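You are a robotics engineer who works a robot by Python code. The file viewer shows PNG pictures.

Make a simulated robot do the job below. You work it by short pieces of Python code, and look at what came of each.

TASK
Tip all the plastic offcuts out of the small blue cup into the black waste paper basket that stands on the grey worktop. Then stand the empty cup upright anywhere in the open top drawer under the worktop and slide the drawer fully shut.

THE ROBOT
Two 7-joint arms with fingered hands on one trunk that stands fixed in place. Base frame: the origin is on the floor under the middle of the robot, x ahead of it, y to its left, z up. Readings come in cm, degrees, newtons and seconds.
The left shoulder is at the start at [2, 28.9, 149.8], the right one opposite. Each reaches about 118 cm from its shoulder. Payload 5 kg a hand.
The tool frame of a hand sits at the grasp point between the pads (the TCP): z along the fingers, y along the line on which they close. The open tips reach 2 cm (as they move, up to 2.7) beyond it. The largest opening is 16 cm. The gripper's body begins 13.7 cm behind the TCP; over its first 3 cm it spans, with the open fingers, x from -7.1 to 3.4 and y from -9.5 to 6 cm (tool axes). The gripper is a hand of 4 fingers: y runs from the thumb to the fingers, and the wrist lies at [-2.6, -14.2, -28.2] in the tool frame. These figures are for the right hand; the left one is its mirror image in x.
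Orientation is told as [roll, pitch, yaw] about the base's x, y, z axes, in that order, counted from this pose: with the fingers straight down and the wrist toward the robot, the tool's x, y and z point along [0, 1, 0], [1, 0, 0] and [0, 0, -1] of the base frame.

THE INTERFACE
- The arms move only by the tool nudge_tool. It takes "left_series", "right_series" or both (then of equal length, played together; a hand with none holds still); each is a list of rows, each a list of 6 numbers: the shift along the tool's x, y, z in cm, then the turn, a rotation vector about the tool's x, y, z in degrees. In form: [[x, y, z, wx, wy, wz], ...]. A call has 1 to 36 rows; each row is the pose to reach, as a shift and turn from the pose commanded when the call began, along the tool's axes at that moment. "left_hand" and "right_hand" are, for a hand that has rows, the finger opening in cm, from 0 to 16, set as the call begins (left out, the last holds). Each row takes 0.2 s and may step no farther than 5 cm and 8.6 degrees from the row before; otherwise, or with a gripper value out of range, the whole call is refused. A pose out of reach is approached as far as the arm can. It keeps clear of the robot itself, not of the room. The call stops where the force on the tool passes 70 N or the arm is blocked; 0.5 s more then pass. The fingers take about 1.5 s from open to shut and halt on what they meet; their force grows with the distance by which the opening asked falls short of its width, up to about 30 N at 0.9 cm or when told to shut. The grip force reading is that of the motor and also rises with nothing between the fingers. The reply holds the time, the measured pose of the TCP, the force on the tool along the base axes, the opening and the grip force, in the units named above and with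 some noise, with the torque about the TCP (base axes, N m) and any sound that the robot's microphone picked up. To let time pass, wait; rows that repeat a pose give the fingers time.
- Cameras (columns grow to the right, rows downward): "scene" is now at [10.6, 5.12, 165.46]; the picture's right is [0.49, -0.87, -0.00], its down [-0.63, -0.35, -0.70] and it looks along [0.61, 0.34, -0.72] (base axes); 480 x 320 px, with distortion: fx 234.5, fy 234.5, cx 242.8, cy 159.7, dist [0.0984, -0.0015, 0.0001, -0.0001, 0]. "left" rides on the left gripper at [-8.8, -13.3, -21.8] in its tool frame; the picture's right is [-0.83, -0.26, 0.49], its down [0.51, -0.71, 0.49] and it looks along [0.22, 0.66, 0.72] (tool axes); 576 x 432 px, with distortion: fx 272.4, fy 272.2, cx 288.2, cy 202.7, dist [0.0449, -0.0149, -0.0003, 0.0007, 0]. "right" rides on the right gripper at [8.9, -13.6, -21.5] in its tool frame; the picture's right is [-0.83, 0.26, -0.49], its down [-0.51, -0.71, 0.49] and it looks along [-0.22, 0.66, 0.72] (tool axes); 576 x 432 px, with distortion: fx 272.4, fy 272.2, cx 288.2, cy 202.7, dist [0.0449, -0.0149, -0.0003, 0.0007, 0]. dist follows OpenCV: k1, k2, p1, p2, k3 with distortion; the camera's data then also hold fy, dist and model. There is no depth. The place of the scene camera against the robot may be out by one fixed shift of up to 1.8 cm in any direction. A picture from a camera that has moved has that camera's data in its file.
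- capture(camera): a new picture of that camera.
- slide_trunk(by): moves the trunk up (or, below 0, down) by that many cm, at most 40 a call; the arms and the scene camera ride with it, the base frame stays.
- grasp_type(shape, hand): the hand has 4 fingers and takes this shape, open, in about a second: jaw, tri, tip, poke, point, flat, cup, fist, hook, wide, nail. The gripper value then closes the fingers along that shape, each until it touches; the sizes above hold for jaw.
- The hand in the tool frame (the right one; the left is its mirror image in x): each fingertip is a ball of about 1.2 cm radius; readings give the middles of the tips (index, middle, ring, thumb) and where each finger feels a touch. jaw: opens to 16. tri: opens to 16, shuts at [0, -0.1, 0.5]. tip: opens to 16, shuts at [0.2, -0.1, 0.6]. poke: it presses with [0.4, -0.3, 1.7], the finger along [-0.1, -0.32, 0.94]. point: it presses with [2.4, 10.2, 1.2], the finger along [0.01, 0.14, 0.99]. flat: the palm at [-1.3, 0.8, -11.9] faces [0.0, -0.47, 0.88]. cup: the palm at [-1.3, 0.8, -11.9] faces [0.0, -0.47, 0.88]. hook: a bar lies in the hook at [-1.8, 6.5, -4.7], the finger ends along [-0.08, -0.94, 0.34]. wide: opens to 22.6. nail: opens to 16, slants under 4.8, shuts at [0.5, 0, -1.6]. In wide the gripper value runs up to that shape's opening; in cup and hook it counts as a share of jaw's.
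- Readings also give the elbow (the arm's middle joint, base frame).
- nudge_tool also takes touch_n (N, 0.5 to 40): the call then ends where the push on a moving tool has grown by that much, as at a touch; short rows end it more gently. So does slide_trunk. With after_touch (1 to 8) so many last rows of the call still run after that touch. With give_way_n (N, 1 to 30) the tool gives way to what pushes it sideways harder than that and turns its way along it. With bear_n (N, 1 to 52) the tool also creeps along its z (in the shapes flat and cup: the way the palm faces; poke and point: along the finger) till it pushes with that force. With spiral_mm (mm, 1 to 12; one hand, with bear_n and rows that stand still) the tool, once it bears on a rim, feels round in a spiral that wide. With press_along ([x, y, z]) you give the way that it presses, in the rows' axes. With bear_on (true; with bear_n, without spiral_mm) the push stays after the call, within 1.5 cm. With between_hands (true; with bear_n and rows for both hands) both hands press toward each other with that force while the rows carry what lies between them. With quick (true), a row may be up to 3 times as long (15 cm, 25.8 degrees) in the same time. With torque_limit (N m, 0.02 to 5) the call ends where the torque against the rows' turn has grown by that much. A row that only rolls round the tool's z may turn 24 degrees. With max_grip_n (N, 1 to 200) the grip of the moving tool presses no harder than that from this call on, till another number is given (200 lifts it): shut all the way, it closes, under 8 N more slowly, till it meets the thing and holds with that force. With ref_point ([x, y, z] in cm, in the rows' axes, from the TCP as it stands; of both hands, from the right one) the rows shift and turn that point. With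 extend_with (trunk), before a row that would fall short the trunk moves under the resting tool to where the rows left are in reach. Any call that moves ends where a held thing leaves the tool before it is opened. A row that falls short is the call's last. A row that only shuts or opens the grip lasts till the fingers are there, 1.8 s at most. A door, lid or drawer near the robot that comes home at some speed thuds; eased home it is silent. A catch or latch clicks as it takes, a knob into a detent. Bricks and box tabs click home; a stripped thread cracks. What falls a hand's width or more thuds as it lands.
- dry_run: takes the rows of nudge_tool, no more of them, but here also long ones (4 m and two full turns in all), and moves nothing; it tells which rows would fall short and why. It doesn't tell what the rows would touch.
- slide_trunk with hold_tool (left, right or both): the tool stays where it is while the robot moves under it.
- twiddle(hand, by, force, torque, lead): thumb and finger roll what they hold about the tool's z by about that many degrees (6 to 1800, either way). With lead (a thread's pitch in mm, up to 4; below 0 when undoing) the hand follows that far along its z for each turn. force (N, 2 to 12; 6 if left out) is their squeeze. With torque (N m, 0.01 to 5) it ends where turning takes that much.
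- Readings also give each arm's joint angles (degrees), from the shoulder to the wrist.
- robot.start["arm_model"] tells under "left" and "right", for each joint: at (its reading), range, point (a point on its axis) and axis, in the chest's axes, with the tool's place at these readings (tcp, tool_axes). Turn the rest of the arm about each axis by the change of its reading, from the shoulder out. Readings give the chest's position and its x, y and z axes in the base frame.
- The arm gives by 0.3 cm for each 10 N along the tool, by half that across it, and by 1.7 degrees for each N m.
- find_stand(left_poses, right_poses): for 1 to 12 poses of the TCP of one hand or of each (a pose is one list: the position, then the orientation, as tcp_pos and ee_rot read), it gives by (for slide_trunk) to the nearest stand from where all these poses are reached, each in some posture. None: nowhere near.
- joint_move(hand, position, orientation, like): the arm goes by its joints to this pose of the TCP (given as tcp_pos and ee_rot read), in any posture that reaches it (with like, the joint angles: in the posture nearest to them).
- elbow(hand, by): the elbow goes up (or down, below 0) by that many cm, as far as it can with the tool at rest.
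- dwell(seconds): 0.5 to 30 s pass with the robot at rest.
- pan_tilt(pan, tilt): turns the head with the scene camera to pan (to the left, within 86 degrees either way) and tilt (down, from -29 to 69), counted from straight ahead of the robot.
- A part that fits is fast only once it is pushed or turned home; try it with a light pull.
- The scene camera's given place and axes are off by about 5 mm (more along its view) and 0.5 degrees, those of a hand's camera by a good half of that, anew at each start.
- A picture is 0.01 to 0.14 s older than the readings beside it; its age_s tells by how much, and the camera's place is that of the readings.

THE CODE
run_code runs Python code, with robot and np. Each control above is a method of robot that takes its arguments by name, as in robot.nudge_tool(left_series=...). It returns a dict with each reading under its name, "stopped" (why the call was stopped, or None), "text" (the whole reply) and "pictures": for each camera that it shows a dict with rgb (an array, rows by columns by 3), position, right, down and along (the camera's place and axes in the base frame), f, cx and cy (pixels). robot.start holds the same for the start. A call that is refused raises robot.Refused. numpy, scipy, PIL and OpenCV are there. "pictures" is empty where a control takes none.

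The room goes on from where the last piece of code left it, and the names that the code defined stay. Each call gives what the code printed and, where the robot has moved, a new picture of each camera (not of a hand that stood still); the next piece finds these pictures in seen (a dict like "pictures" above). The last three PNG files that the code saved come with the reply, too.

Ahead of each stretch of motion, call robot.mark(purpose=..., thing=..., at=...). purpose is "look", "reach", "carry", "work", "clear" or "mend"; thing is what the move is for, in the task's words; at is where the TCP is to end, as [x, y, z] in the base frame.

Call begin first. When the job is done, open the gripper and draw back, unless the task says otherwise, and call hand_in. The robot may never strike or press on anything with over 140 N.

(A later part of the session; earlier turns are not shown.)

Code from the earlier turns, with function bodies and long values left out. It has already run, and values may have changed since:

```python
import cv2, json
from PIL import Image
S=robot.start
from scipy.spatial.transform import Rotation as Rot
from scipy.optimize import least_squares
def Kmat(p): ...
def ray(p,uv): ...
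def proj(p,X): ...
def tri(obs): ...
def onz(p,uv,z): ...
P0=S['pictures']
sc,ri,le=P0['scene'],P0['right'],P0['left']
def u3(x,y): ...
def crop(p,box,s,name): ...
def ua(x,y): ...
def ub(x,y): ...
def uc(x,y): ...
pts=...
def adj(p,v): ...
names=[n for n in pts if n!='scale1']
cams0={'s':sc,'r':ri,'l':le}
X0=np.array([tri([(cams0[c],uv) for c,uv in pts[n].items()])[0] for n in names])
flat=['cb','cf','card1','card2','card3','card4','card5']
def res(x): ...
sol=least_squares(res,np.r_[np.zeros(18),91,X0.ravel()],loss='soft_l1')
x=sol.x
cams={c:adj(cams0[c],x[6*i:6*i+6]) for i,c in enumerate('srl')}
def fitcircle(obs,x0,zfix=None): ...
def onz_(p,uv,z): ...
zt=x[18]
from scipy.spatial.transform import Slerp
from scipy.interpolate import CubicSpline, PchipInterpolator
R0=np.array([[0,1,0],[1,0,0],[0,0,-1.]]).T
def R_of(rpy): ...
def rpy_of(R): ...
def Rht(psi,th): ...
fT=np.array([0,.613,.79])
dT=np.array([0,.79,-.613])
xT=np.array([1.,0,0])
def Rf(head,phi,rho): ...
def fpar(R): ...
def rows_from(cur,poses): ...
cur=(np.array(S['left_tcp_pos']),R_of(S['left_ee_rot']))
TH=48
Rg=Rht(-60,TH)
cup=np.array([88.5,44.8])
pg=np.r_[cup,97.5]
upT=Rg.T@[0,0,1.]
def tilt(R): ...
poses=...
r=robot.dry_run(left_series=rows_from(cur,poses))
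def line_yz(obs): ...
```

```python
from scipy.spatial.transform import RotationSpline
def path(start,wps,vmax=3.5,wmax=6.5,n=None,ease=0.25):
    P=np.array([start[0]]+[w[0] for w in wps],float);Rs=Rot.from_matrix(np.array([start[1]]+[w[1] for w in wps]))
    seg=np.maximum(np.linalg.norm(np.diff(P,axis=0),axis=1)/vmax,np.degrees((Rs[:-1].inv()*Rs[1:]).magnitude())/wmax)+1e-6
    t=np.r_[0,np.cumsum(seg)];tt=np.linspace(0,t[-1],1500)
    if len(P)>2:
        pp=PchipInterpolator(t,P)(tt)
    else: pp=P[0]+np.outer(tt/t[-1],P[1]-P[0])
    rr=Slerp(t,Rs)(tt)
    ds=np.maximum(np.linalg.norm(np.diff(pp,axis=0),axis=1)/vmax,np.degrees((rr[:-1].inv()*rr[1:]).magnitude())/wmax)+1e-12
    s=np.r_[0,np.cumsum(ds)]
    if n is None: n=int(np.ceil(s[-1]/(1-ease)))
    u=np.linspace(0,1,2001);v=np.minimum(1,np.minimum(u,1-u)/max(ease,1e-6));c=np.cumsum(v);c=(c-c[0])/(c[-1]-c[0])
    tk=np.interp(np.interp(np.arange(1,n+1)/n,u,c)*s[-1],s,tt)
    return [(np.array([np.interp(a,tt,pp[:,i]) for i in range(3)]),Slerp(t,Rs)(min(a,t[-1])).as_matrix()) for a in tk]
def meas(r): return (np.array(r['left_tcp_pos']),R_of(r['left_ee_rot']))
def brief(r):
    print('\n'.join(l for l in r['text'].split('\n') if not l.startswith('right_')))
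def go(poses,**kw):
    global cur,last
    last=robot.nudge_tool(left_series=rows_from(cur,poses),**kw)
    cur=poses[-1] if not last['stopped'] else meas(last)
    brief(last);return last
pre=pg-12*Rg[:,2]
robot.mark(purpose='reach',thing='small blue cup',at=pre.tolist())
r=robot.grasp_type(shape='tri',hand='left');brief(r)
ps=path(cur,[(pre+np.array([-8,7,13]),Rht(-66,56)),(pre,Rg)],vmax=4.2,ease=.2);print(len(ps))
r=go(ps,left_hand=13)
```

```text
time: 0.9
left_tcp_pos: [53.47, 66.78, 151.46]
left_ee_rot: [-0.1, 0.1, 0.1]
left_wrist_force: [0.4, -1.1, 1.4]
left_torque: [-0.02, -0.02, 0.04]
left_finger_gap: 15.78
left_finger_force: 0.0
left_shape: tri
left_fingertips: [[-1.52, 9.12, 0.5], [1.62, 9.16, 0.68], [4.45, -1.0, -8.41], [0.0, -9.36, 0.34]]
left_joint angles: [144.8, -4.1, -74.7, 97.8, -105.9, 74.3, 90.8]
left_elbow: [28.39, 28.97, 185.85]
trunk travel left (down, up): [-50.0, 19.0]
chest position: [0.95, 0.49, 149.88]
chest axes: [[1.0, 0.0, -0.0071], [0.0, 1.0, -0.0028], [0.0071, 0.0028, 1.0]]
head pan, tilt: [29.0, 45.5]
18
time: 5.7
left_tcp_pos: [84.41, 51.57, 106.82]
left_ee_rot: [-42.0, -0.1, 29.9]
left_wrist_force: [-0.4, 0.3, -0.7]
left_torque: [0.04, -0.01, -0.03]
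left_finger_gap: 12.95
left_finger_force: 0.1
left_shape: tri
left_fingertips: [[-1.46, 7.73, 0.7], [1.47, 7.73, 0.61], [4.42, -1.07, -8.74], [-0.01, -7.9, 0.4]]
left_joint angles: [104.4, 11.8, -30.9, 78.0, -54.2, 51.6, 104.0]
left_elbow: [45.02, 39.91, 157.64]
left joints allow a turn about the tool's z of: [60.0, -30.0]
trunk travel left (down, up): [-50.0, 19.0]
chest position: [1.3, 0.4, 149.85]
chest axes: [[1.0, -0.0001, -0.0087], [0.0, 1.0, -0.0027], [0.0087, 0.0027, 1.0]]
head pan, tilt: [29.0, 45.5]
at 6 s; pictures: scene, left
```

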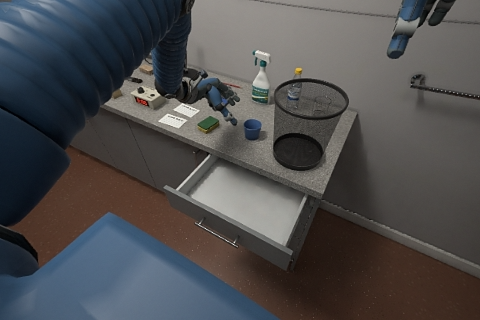

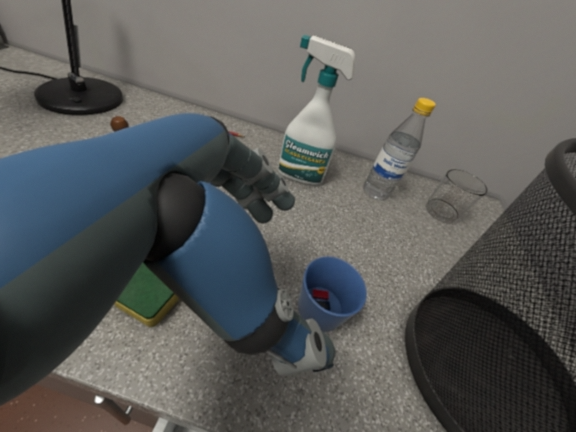

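```python
L1=seen['left'];S1=seen['scene']
crop(L1,(280,240,390,350),10,'a.png');crop(S1,(190,70,300,160),10,'b.png')
a=np.linspace(0,2*np.pi,24)
def circ(c,r,z): return np.c_[c[0]+r*np.cos(a),c[1]+r*np.sin(a),np.full_like(a,z)]
im=cv2.resize(L1['rgb'][240:350,280:390],None,fx=10,fy=10,interpolation=cv2.INTER_CUBIC)
for X in(circ([88.43,44.82],4.0,99.42),circ([88.43,44.82],3.2,92.07)):
    for u,v in proj(L1,X): cv2.circle(im,(int((u-280+.5)*10),int((v-240+.5)*10)),4,(255,255,0),-1)
Image.fromarray(im).save('c.png')
```

```text
at 6 s; pictures: a.png, b.png, c.png
```

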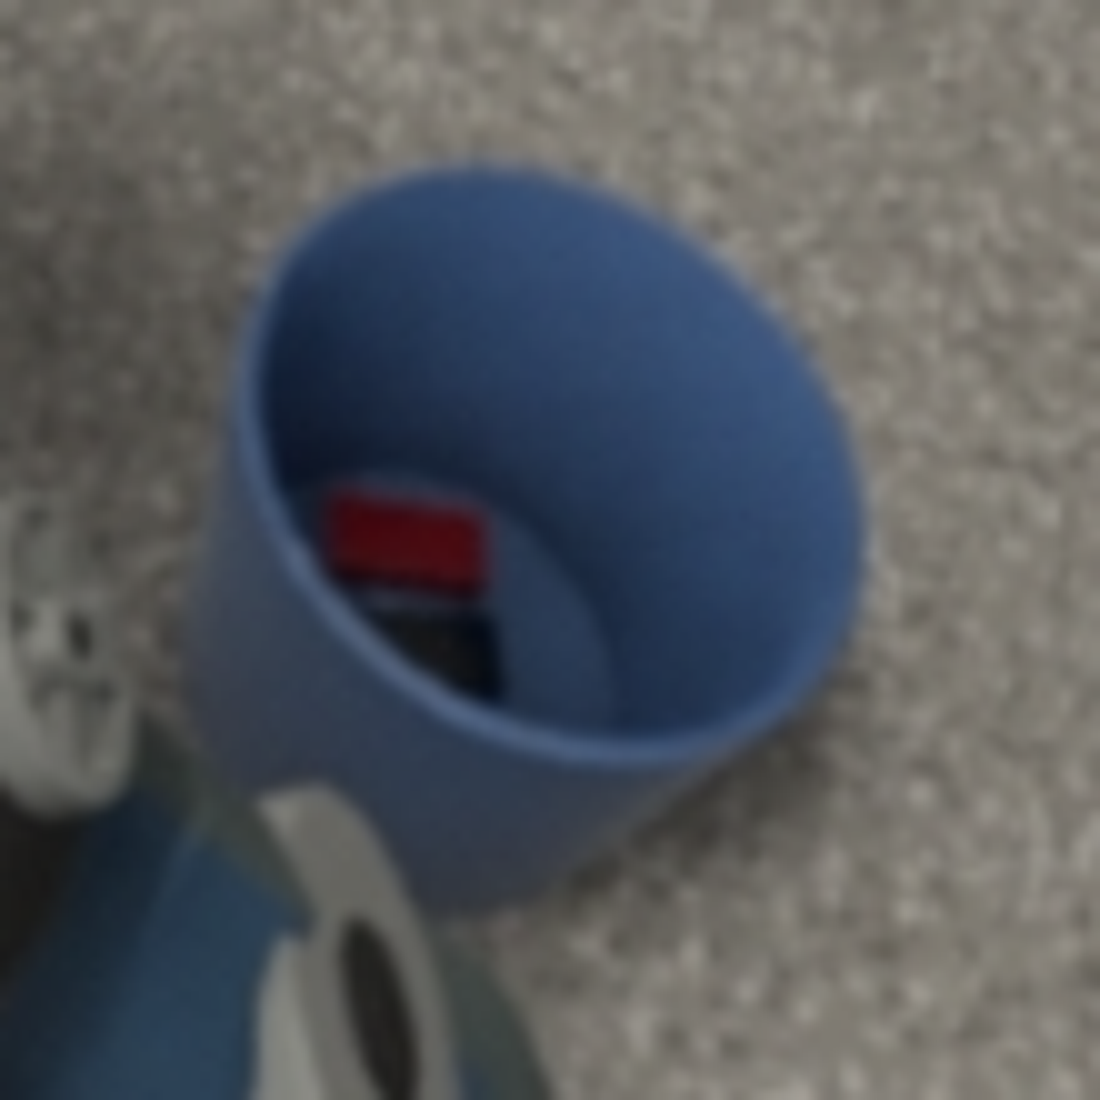

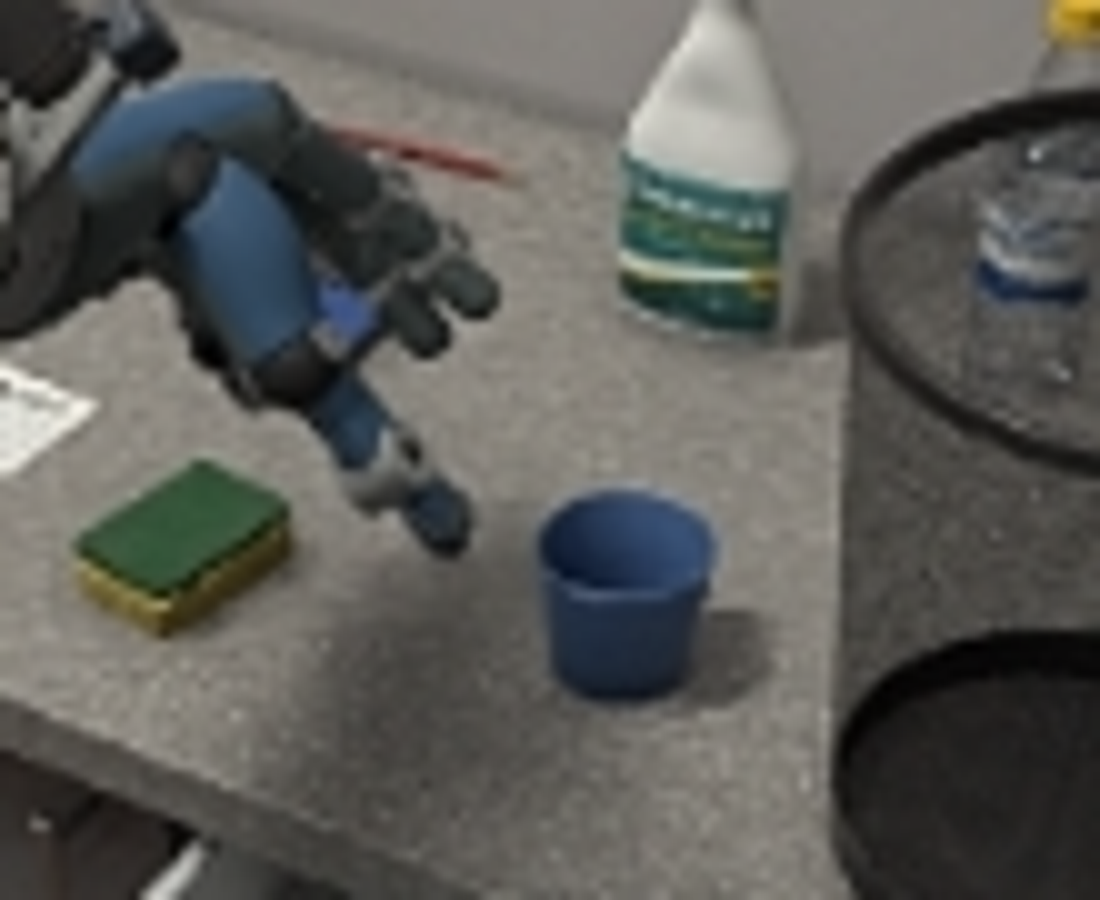

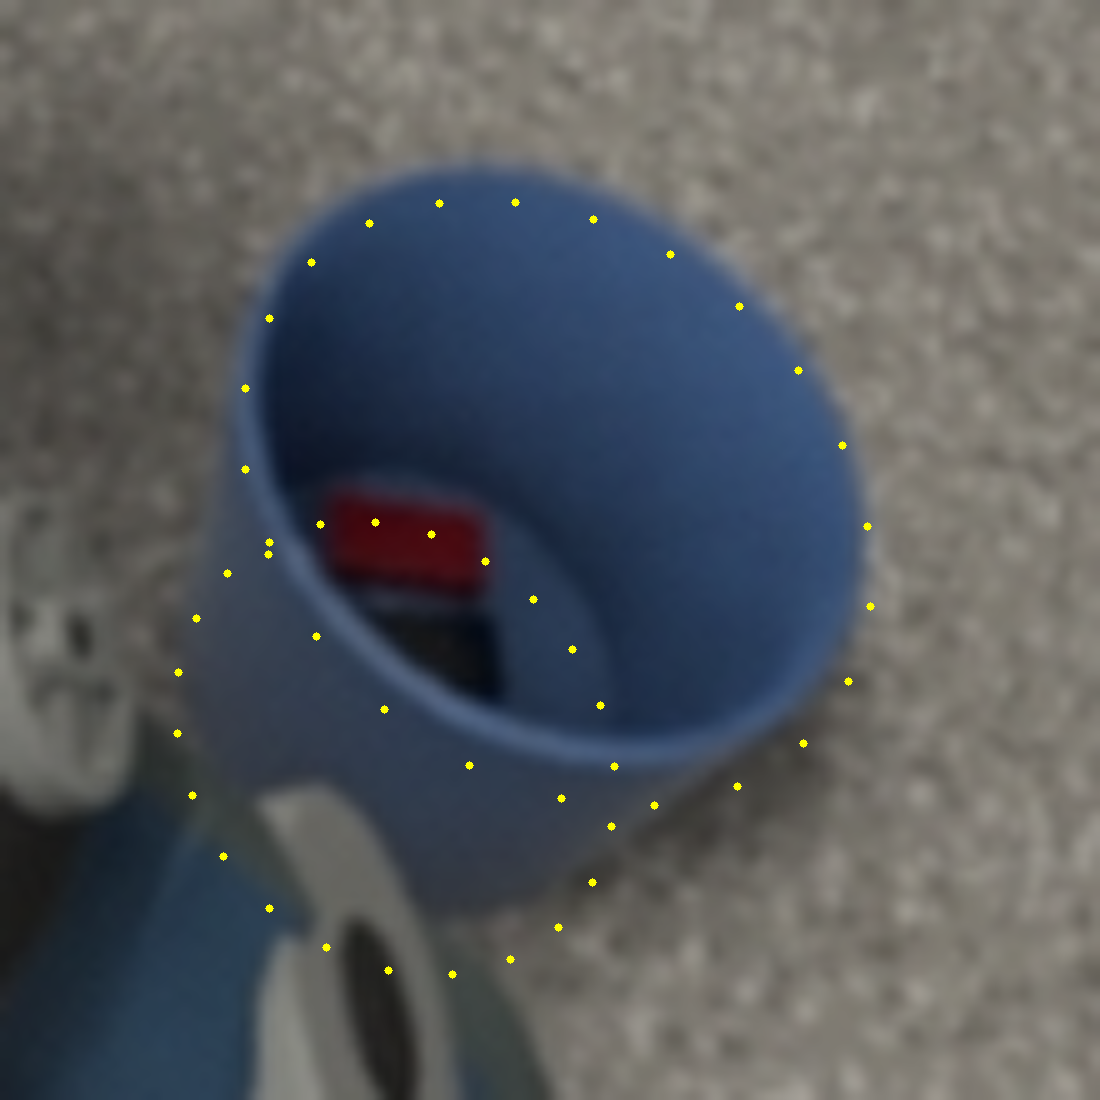

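```python
def ud(x,y): return (280+(x+.5)/10-.5,240+(y+.5)/10-.5)
def adjc(p,v):
    C=np.stack([p['right'],p['down'],p['along']],1);return adj(p,np.r_[C@v[:3],C@v[3:]])
pts['cap']['m']=(425.2,104.5);pts['noz']['m']=(304.5,42);pts['glass']['m']=(466,182);pts['pen']['m']=(245,137)
names=[n for n in pts if n not in('scale1','cup')]
rim=[('s',ua(*q)) for q in[(564,385),(617,354),(671,385),(617,414)]]+[('r',ub(*q)) for q in[(133,380),(290,281),(270,470),(180,445),(380,305),(190,305)]]+[('l',uc(*q)) for q in[(117,1008),(215,931),(296,985),(200,1066),(150,950)]]+[('m',ud(*q)) for q in[(236,380),(300,230),(480,163),(700,230),(865,520),(800,690),(620,768),(400,692),(275,550)]]
base=[('s',ua(*q)) for q in[(612,479),(580,468),(650,468)]]+[('r',ub(*q)) for q in[(300,533),(225,512),(380,510)]]+[('l',uc(*q)) for q in[(220,1120),(170,1103),(280,1090)]]+[('m',ud(*q)) for q in[(440,916),(520,897),(186,660),(205,745)]]
def mk(x): return {'s':adj(sc,x[:6]),'r':adjc(ri,x[6:12]),'l':adjc(le,x[12:18]),'m':adjc(L1,x[12:18])}
def res(x):
    cams=mk(x);X=x[24:].reshape(-1,3);r=[]
    for n,Xi in zip(names,X):
        for c,uv in pts[n].items(): r+=list((proj(cams[c],Xi)[0]-uv)/0.7)
        if n in flat: r.append((Xi[2]-x[18])/0.1)
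    for c,uv in rim: r.append((np.hypot(*(onz_(cams[c],uv,x[22])[:2]-x[19:21]))-x[21])/(.07 if c=='m' else .25))
    for c,uv in base: r.append((np.hypot(*(onz_(cams[c],uv,x[18])[:2]-x[19:21]))-x[23])/(.1 if c=='m' else .3))
    r+=list(x[:3]/1.0)+list(x[3:6]/.5)+list(x[6:18]/.3)
    return np.array(r)
X0=np.array([tri([(cams0[c],uv) for c,uv in pts[n].items() if c!='m'])[0] for n in names])
sol=least_squares(res,np.r_[np.zeros(18),92,88.5,44.8,4,99.4,3.2,X0.ravel()],loss='soft_l1');x=sol.x;BA=x.copy();cams=mk(x)
print(x[:18].reshape(3,6).round(2),'table',x[18].round(2),'cup',x[19:24].round(2))
for n,Xi in zip(names,x[24:].reshape(-1,3)): print(n,Xi.round(1),[(proj(cams[c],Xi)[0]-uv).round(1).tolist() for c,uv in pts[n].items()])
print('basket rim',fitcircle([('s',ua(*q)) for q in[(752,205),(940,120),(1186,250),(1000,350),(850,322)]]+[('r',ub(*q)) for q in[(422,420),(850,95),(1336,480),(920,805),(580,690),(590,175)]]+[('l',uc(*q)) for q in[(316,470),(880,138),(1178,300),(620,648),(1000,540)]],[88,20,14,120]))
p,R=meas(last);T=p+np.array(last['left_fingertips'])@R.T
print(proj(adj(S1,x[:6]),T)*10-[1900,700]+5, proj(cams['m'],T))
```

```text
[[-0.48  0.69 -0.07 -0.28 -0.12  0.2 ]
 [ 0.38 -0.1   0.06 -0.07  0.35  0.33]
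 [-0.04  0.06 -0.01  0.   -0.15 -0.05]] table 91.3 cup [89.58 44.83  4.2  98.31  3.27]
cap [121.9  37.  112.3] [[0.2, 0.0], [0.1, 0.5], [-0.2, 0.4], [0.0, -0.4]]
cb [133.8   4.9  91.3] [[0.3, -0.4], [-0.3, 0.1]]
cf [72.5  5.5 91.3] [[-0.2, -0.8], [0.2, 0.3]]
pen [127.3  71.4  90.9] [[0.6, -0.1], [-0.1, 0.2], [-0.0, -1.1], [-0.4, 0.1]]
pad [116.9  69.5  91.5] [[0.1, 0.2], [-0.0, -0.1], [0.1, -0.0]]
card1 [76.6 79.5 91.3] [[0.0, -0.0], [-0.0, 0.0]]
card2 [83.7 80.  91.3] [[0.0, 0.1], [-0.1, -0.0]]
card3 [86.7 80.  91.3] [[-0.2, 0.0], [0.1, -0.1]]
card4 [94.1 79.6 91.3] [[-0.1, 0.3], [-0.1, -0.1]]
card5 [87.4 92.5 91.3] [[0.0, -0.1], [0.0, 0.0]]
hl [42.7 45.4 80.2] [[0.3, -0.2], [-0.0, 0.2]]
df [46.5 63.5 86.9] [[-0.3, 0.1], [0.0, -0.2]]
df2 [48.2 63.4 86.8] [[-0.2, 0.1], [0.0, -0.1]]
noz [118.7  60.  117.1] [[0.2, -0.0], [0.2, -0.0], [0.5, 0.4], [-0.2, -0.2]]
glass [121.8  21.9 100.2] [[-0.3, 0.1], [0.2, -0.4], [0.1, 0.2]]
basket rim (array([ 88.69,  21.63,  12.67, 119.45]), np.float64(0.32))
[[477.96367392 292.85486711]
 [430.0848196  329.4377556 ]
 [221.39895477 342.25891348]
 [445.77099851 515.74137705]] [[284.50152696 200.71270408]
 [263.45097891 212.89610834]
 [183.63066183 261.36971599]
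 [316.3665837  350.24835021]]
at 6 s; pictures: none, as the robot has not moved
```

```python
cup=np.array([89.5,44.85]);ZT=91.4
pg=np.r_[cup,95.6]-0.5*Rg[:,2]
robot.mark(purpose='reach',thing='small blue cup',at=pg.tolist())
ps=path(cur,[(pg,Rg)],vmax=2.4,ease=.35);print(len(ps))
r=go(ps,left_hand=11.5)
```

```text
9
time: 8.1
left_tcp_pos: [89.16, 44.92, 96.16]
left_ee_rot: [-42.0, 0.1, 29.9]
left_wrist_force: [0.1, 0.7, -0.2]
left_torque: [-0.02, -0.04, -0.02]
left_finger_gap: 11.62
left_finger_force: 0.0
left_shape: tri
left_fingertips: [[-1.45, 6.95, 0.73], [1.5, 7.04, 0.68], [4.42, -1.07, -8.74], [0.0, -7.11, 0.49]]
left_joint angles: [91.7, 9.0, -25.0, 64.3, -46.9, 44.5, 103.0]
left_elbow: [45.9, 37.22, 147.94]
left joints allow a turn about the tool's z of: [40.0, -30.0]
trunk travel left (down, up): [-50.0, 19.0]
chest position: [1.34, 0.35, 149.82]
chest axes: [[1.0, -0.0001, -0.009], [0.0, 1.0, -0.0024], [0.009, 0.0024, 1.0]]
head pan, tilt: [29.0, 45.5]
at 8 s; pictures: scene, left
```

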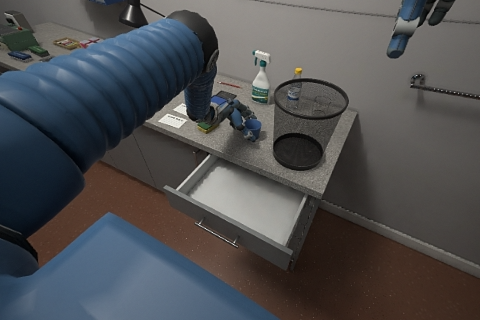

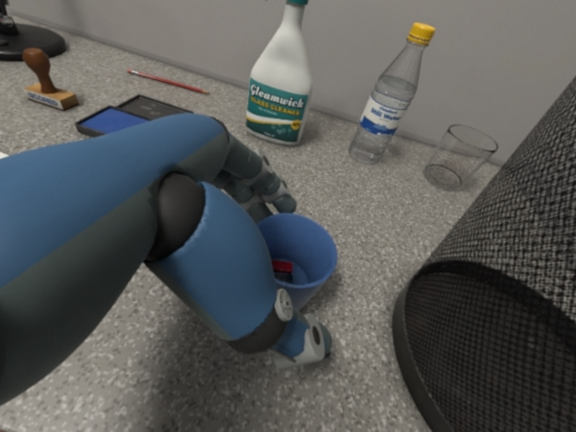

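```python
def overlay(p,box,s,curves,name):
    im=cv2.resize(p['rgb'][box[1]:box[3],box[0]:box[2]],None,fx=s,fy=s,interpolation=cv2.INTER_CUBIC)
    for X in curves:
        for u,v in proj(p,X): cv2.circle(im,(int((u-box[0]+.5)*s),int((v-box[1]+.5)*s)),3,(255,255,0),-1)
    Image.fromarray(im).save(name)
L2=adjc(seen['left'],BA[12:18]);p,R=meas(last);T=p+np.array(last['left_fingertips'])@R.T
overlay(L2,(220,170,370,380),6,[circ(cup,4.2,98.35),circ(cup,3.27,91.35),T],'a.png')
overlay(adj(seen['scene'],BA[:6]),(200,80,300,160),10,[circ(cup,4.2,98.35),T],'b.png')
```

```text
at 8 s; pictures: a.png, b.png
```

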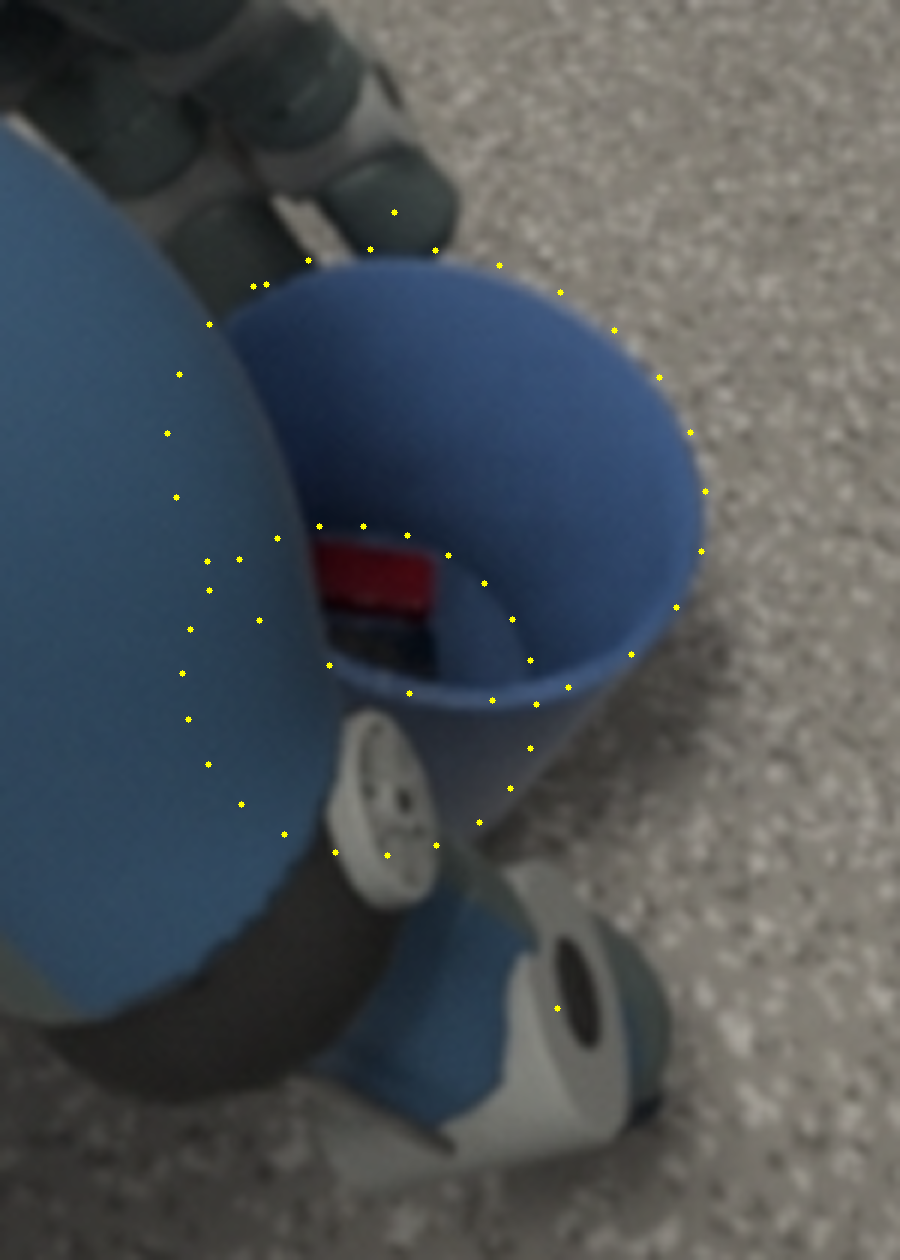

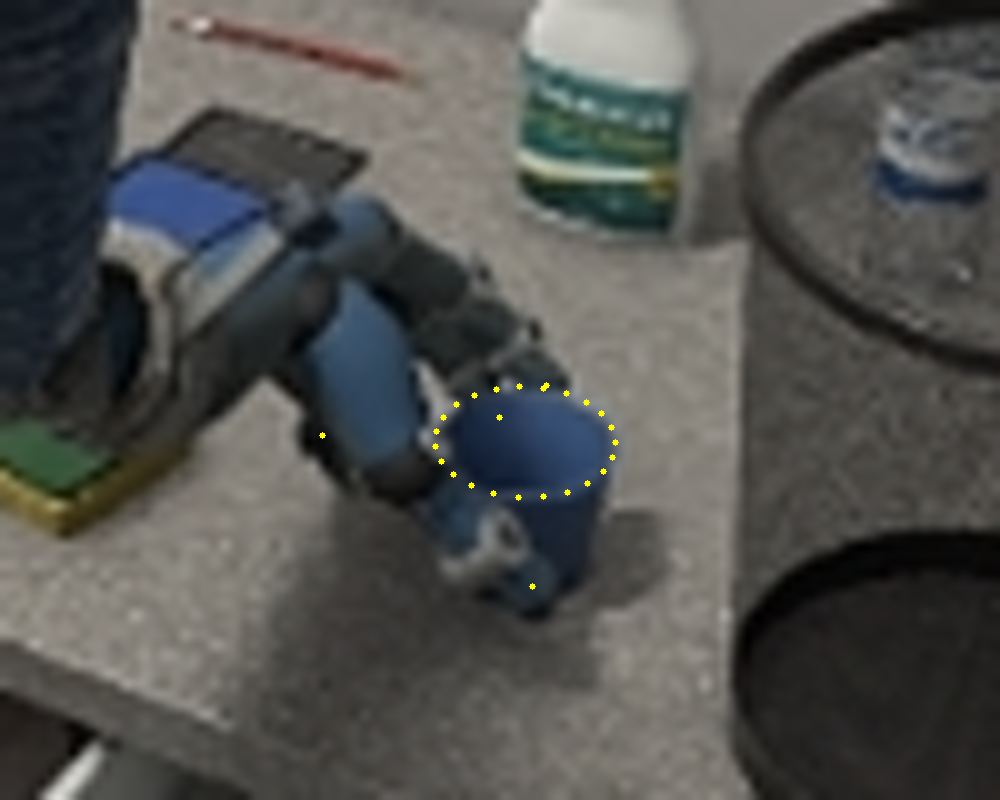

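```python
robot.mark(purpose='reach',thing='small blue cup',at=pg.tolist())
r=go([cur],left_hand=0,max_grip_n=12)
```

```text
time: 10.5
left_tcp_pos: [89.21, 44.95, 96.19]
left_ee_rot: [-41.9, 0.0, 30.0]
left_wrist_force: [-0.4, 0.3, -0.5]
left_mean force: [0.04, -0.05, 0.15]
left_torque: [-0.03, 0.0, 0.01]
left_finger_gap: 7.04
left_finger_force: 11.8
left_shape: tri
left_fingertips: [[-1.48, 4.58, 0.59], [1.72, 4.39, 0.61], [4.37, -1.07, -9.18], [0.06, -5.27, 0.44]]
left_touch: [[-1.48, 3.68, 0.35], [1.22, 3.44, 0.66], -, [-0.17, -4.17, 0.49]]
left_joint angles: [91.7, 9.0, -25.0, 64.3, -46.9, 44.5, 103.0]
left_elbow: [45.9, 37.22, 147.94]
left joints allow a turn about the tool's z of: [40.0, -30.0]
trunk travel left (down, up): [-50.0, 19.0]
chest position: [1.35, 0.36, 149.82]
chest axes: [[1.0, 0.0, -0.0091], [0.0, 1.0, -0.0025], [0.0091, 0.0025, 1.0]]
head pan, tilt: [29.0, 45.5]
at 10 s; pictures: scene, left
```

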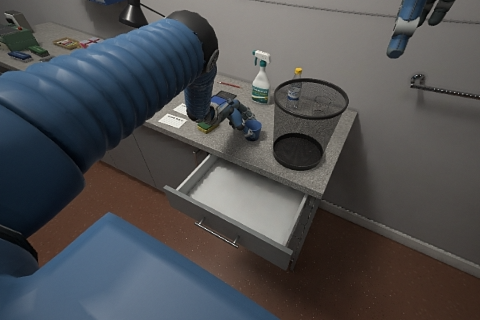

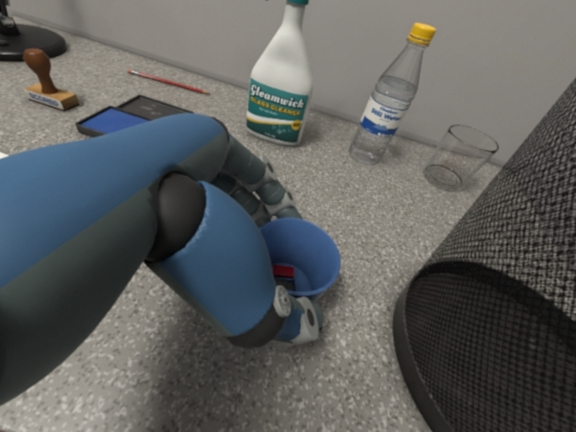

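```python
L3=seen['left'];grasp_meas=meas(last)
upT=grasp_meas[1].T@[0,0,1.];cT=np.array([0,-.37,.5]);hC=(grasp_meas[0]+grasp_meas[1]@cT)[2]-ZT
e1=np.cross(upT,[0,1,0]);e1/=np.linalg.norm(e1);e2=np.cross(upT,e1)
mouthT=cT+upT*(7-hC);botT=cT-upT*hC
cupT=np.r_[mouthT+4.2*(np.outer(np.cos(a),e1)+np.outer(np.sin(a),e2)),botT+3.3*(np.outer(np.cos(a),e1)+np.outer(np.sin(a),e2))]
H=[[X,Y,Z] for X in(-3.9,0,4,8) for Y in(-9.5,-4,0,6,8) for Z in(-16.7,-13.7,-10,-7)]+[[X,Y,Z] for X in(-3,3) for Y in(-8,7.5) for Z in(-4,0,1.8)]
sph=np.array([[i,j,k] for i in(-1,0,1) for j in(-1,0,1) for k in(-1,0,1) if (i,j,k)!=(0,0,0)],float);sph/=np.linalg.norm(sph,axis=1)[:,None]
H=np.r_[H,np.array([-8.8,-13.3,-21.8])+4*sph,np.array([2.6,-14.2,-28.2])+7*sph,np.array([2.6,-9,-21.5])+6.5*sph]
BC=np.array([88.7,21.7])
def dbasket(X):
    rr=np.hypot(*(X[:,:2]-BC).T);q=np.c_[rr,X[:,2]];A=np.array([10.4,91.4]);B=np.array([12.8,119.6])
    t=np.clip((q-A)@(B-A)/((B-A)@(B-A)),0,1);return np.linalg.norm(q-(A+np.outer(t,B-A)),axis=1).min()-.6
def rep(ps):
    for p,R in ps: print(p.round(1),'tilt',round(tilt(R)),'mouth',(p+R@mouthT).round(1),'dir',(R@upT)[:2].round(2),'hand',dbasket(p+H@R.T).round(1),'cup',dbasket(p+cupT@R.T).round(1))
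W3=(np.array([87,28,131.5]),Rf(-12,-27,-25))
carry=path(cur,[(np.array([89,46.5,118]),Rg),(np.array([88.5,43,129]),Rg),(np.array([87.6,35,131.8]),Rf(-11,-33,-46)),W3],vmax=3.2,wmax=6,ease=.2)
W6=(np.array([86,25,131.]),Rf(-12,5,105))
pour=path(W3,[(np.array([86.3,26.3,131.2]),Rf(-12,-13,22)),(np.array([86,25.6,131]),Rf(-12,-3,65)),W6],wmax=7,ease=.2)
rep(carry);print();rep(pour)
print(robot.dry_run(left_series=rows_from(cur,carry[1::2]+pour[1::2]+[W6]))['text'])
```

```text
[89.3 45.2 96.3] tilt 0 mouth [89.2 44.7 98.5] dir [-0.  0.] hand 5.7 cup 7.2
[89.3 45.4 97.4] tilt 0 mouth [89.2 44.9 99.6] dir [-0.  0.] hand 5.7 cup 7.3
[89.3 45.6 99.1] tilt 0 mouth [ 89.2  45.2 101.3] dir [-0.  0.] hand 5.8 cup 7.4
[ 89.3  45.9 101.6] tilt 0 mouth [ 89.2  45.5 103.8] dir [-0.  0.] hand 5.9 cup 7.5
[ 89.3  46.2 104.6] tilt 0 mouth [ 89.1  45.7 106.8] dir [-0.  0.] hand 5.9 cup 7.5
[ 89.2  46.4 107.7] tilt 0 mouth [ 89.1  45.9 109.9] dir [-0.  0.] hand 5.8 cup 7.4
[ 89.2  46.4 110.8] tilt 0 mouth [ 89.  46. 113.] dir [-0.  0.] hand 5.7 cup 7.3
[ 89.1  46.5 113.8] tilt 0 mouth [ 88.9  46.  116.1] dir [-0.  0.] hand 5.5 cup 7.0
[ 89.   46.5 116.9] tilt 0 mouth [ 88.9  46.  119.1] dir [-0.  0.] hand 5.2 cup 6.8
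[ 88.9  46.4 120. ] tilt 0 mouth [ 88.8  45.9 122.2] dir [-0.  0.] hand 5.1 cup 7.1
[ 88.9  45.8 123. ] tilt 0 mouth [ 88.7  45.3 125.3] dir [-0.  0.] hand 5.9 cup 7.0
[ 88.7  44.8 126. ] tilt 0 mouth [ 88.6  44.3 128.2] dir [-0.  0.] hand 7.6 cup 6.1
[ 88.5  43.3 128.7] tilt 0 mouth [ 88.4  42.8 130.9] dir [-0.  0.] hand 8.6 cup 6.0
[ 88.2  40.8 130.3] tilt 3 mouth [ 88.   40.2 132.5] dir [-0.03 -0.04] hand 8.3 cup 5.8
[ 87.9  37.9 131.3] tilt 6 mouth [ 87.6  37.2 133.5] dir [-0.05 -0.08] hand 7.9 cup 6.0
[ 87.6  34.9 131.8] tilt 9 mouth [ 87.2  34.1 133.9] dir [-0.09 -0.13] hand 7.5 cup 6.4
[ 87.4  32.7 131.8] tilt 14 mouth [ 86.9  31.8 133.8] dir [-0.14 -0.19] hand 6.9 cup 6.4
[ 87.2  30.8 131.8] tilt 19 mouth [ 86.6  29.8 133.7] dir [-0.19 -0.26] hand 6.5 cup 6.5
[ 87.1  29.4 131.7] tilt 23 mouth [ 86.3  28.4 133.5] dir [-0.23 -0.3 ] hand 6.3 cup 6.8
[ 87.   28.6 131.6] tilt 25 mouth [ 86.2  27.5 133.4] dir [-0.26 -0.34] hand 6.1 cup 6.9
[ 87.   28.1 131.5] tilt 27 mouth [ 86.1  27.  133.3] dir [-0.28 -0.35] hand 6.0 cup 7.0
[ 87.   28.  131.5] tilt 28 mouth [ 86.1  26.8 133.2] dir [-0.29 -0.36] hand 6.0 cup 7.0

[ 87.   28.  131.5] tilt 28 mouth [ 86.1  26.8 133.2] dir [-0.3  -0.37] hand 5.9 cup 7.0
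[ 86.9  27.9 131.5] tilt 30 mouth [ 86.   26.7 133.1] dir [-0.32 -0.39] hand 5.8 cup 7.0
[ 86.9  27.7 131.5] tilt 34 mouth [ 85.9  26.4 133. ] dir [-0.35 -0.43] hand 5.7 cup 7.0
[ 86.8  27.5 131.4] tilt 38 mouth [ 85.7  26.1 132.8] dir [-0.39 -0.48] hand 5.5 cup 7.0
[ 86.7  27.2 131.4] tilt 44 mouth [ 85.4  25.8 132.6] dir [-0.45 -0.53] hand 5.4 cup 7.1
[ 86.6  27.  131.3] tilt 51 mouth [ 85.2  25.5 132.3] dir [-0.51 -0.58] hand 5.4 cup 7.1
[ 86.5  26.8 131.3] tilt 57 mouth [ 85.   25.2 132.1] dir [-0.57 -0.62] hand 5.5 cup 7.2
[ 86.4  26.5 131.3] tilt 64 mouth [ 84.8  25.  131.8] dir [-0.62 -0.65] hand 5.6 cup 7.4
[ 86.3  26.4 131.2] tilt 70 mouth [ 84.7  24.9 131.5] dir [-0.67 -0.66] hand 5.2 cup 7.5
[ 86.3  26.2 131.2] tilt 76 mouth [ 84.6  24.7 131.2] dir [-0.7  -0.67] hand 5.0 cup 7.8
[ 86.2  26.1 131.1] tilt 83 mouth [ 84.5  24.6 130.9] dir [-0.72 -0.68] hand 4.8 cup 8.1
[ 86.1  26.  131.1] tilt 89 mouth [ 84.4  24.6 130.7] dir [-0.74 -0.68] hand 4.7 cup 8.4
[ 86.1  25.9 131.1] tilt 95 mouth [ 84.3  24.6 130.4] dir [-0.75 -0.66] hand 4.7 cup 8.5
[ 86.   25.8 131. ] tilt 102 mouth [ 84.3  24.6 130.1] dir [-0.75 -0.63] hand 4.8 cup 8.4
[ 86.   25.7 131. ] tilt 108 mouth [ 84.3  24.6 129.9] dir [-0.75 -0.59] hand 5.0 cup 8.2
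[ 86.   25.6 131. ] tilt 114 mouth [ 84.4  24.7 129.7] dir [-0.74 -0.54] hand 5.4 cup 8.2
[ 86.   25.5 131. ] tilt 120 mouth [ 84.4  24.7 129.5] dir [-0.71 -0.49] hand 6.0 cup 8.2
[ 86.   25.4 131. ] tilt 126 mouth [ 84.5  24.8 129.4] dir [-0.69 -0.43] hand 6.6 cup 8.3
[ 86.   25.3 131. ] tilt 131 mouth [ 84.6  24.9 129.3] dir [-0.66 -0.37] hand 6.8 cup 8.4
[ 86.   25.2 131. ] tilt 136 mouth [ 84.7  25.  129.2] dir [-0.62 -0.3 ] hand 5.9 cup 8.5
[ 86.   25.1 131. ] tilt 140 mouth [ 84.7  25.  129.1] dir [-0.6  -0.24] hand 4.6 cup 8.7
[ 86.  25. 131.] tilt 142 mouth [ 84.8  25.1 129.1] dir [-0.58 -0.19] hand 3.6 cup 8.8
[ 86.  25. 131.] tilt 144 mouth [ 84.8  25.1 129.1] dir [-0.57 -0.16] hand 3.0 cup 8.8
[ 86.  25. 131.] tilt 144 mouth [ 84.8  25.1 129.1] dir [-0.56 -0.15] hand 2.8 cup 8.9
every row is in reach
left fingertips at the last pose, as now bent (base frame): [[88.6, 21.4, 129.2], [88.0, 20.8, 132.2], [76.5, 20.9, 133.6], [83.8, 29.7, 132.1]]
at 10 s; pictures: scene
```

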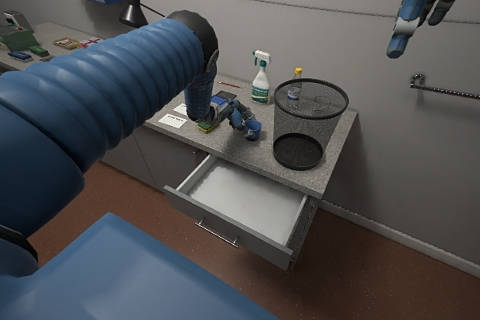

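```python
W3=(np.array([91,27.5,132]),Rf(-12,-27,-25))
carry=path(cur,[(np.array([89.3,46.3,118]),Rg),(np.array([89.6,43,129]),Rg),(np.array([90.4,35,132]),Rf(-11,-33,-46)),W3],vmax=3.2,wmax=6,ease=.2)
W6=(np.array([90.5,23.5,132.5]),Rf(-12,3,102))
pour=path(W3,[(np.array([91.3,25.5,131.5]),Rf(-12,-14,22)),(np.array([91.2,24.5,131.5]),Rf(-12,-4,65)),W6],wmax=7,ease=.2)
rep(pour[::2])
print(min(dbasket(p+H@R.T) for p,R in carry))
t=robot.dry_run(left_series=rows_from(cur,carry[1::2]+pour[1::2]+[W6]))['text'];print(t)
if 'every row is in reach' in t:
    robot.mark(purpose='carry',thing='small blue cup',at=W3[0].tolist())
    r=go(carry)
```

```text
[ 91.   27.5 132. ] tilt 28 mouth [ 90.1  26.3 133.7] dir [-0.3  -0.37] hand 7.7 cup 8.0
[ 91.1  27.2 131.9] tilt 33 mouth [ 90.   25.9 133.5] dir [-0.35 -0.43] hand 7.4 cup 8.0
[ 91.2  26.7 131.7] tilt 44 mouth [ 89.9  25.2 133. ] dir [-0.45 -0.53] hand 6.9 cup 7.9
[ 91.3  26.1 131.6] tilt 56 mouth [ 89.8  24.6 132.4] dir [-0.56 -0.62] hand 6.6 cup 7.7
[ 91.3  25.6 131.5] tilt 69 mouth [ 89.7  24.1 131.9] dir [-0.66 -0.66] hand 6.8 cup 7.7
[ 91.3  25.2 131.5] tilt 81 mouth [ 89.6  23.8 131.4] dir [-0.72 -0.68] hand 7.6 cup 8.0
[ 91.3  24.9 131.5] tilt 93 mouth [ 89.5  23.6 130.9] dir [-0.74 -0.66] hand 6.9 cup 8.6
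[ 91.2  24.7 131.5] tilt 105 mouth [ 89.5  23.6 130.5] dir [-0.75 -0.6 ] hand 6.7 cup 9.5
[ 91.2  24.3 131.5] tilt 117 mouth [ 89.5  23.5 130.2] dir [-0.73 -0.51] hand 7.1 cup 10.4
[ 90.9  24.  131.9] tilt 128 mouth [ 89.5  23.5 130.2] dir [-0.68 -0.39] hand 7.3 cup 10.4
[ 90.7  23.7 132.3] tilt 137 mouth [ 89.3  23.5 130.4] dir [-0.63 -0.26] hand 6.5 cup 10.6
[ 90.5  23.5 132.5] tilt 141 mouth [ 89.2  23.6 130.6] dir [-0.6 -0.2] hand 5.2 cup 10.9
4.80277464665157
every row is in reach
left fingertips at the last pose, as now bent (base frame): [[93.0, 19.8, 130.7], [92.6, 19.4, 133.8], [81.1, 19.5, 135.7], [88.3, 28.2, 133.5]]
time: 16.0
left_tcp_pos: [90.74, 27.36, 132.21]
left_ee_rot: [-23.8, -21.2, 8.6]
left_wrist_force: [0.2, -0.7, -0.6]
left_torque: [0.0, -0.05, 0.02]
left_finger_gap: 6.96
left_finger_force: 12.3
left_shape: tri
left_fingertips: [[-1.48, 4.58, 0.59], [1.59, 4.29, 0.57], [4.5, -0.78, -10.33], [-0.07, -5.29, 0.39]]
left_touch: [[-1.42, 3.66, 0.36], [1.3, 3.37, 0.68], -, [-0.32, -4.24, 0.49]]
left_joint angles: [131.5, -11.2, -23.3, 93.5, -48.3, 39.7, 80.3]
left_elbow: [37.22, 21.29, 176.68]
left joints allow a turn about the tool's z of: [100.0, -130.0]
trunk travel left (down, up): [-50.0, 19.0]
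chest position: [1.31, 0.26, 149.77]
chest axes: [[1.0, 0.0, -0.0088], [0.0, 1.0, -0.0011], [0.0088, 0.0011, 1.0]]
head pan, tilt: [29.0, 45.5]
at 16 s; pictures: scene, left
```

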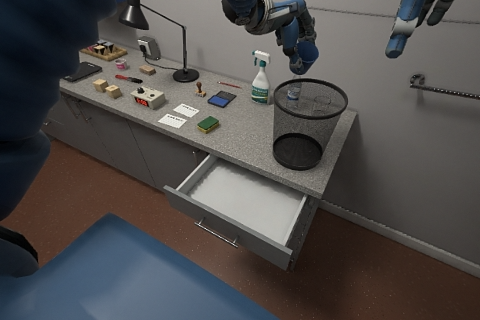

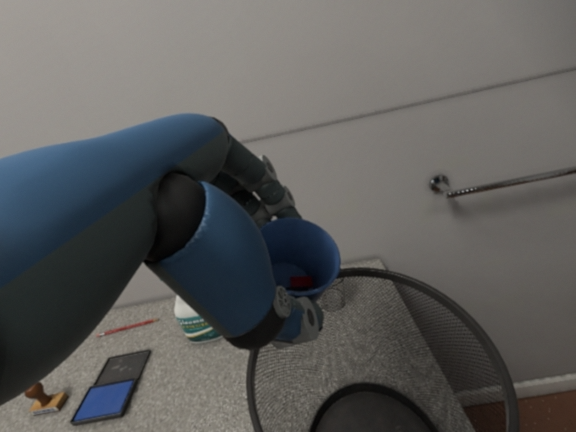

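```python
L4=adjc(seen['left'],BA[12:18]);p,R=meas(last)
overlay(L4,(200,180,560,432),4,[circ(BC,12.7,119.5),p+cupT[:24]@R.T],'a.png')
r=robot.capture(camera='right');Rp=r['pictures']['right']
crop(Rp,(0,40,300,310),5,'b.png')
```

```text
at 16 s; pictures: a.png, b.png
```

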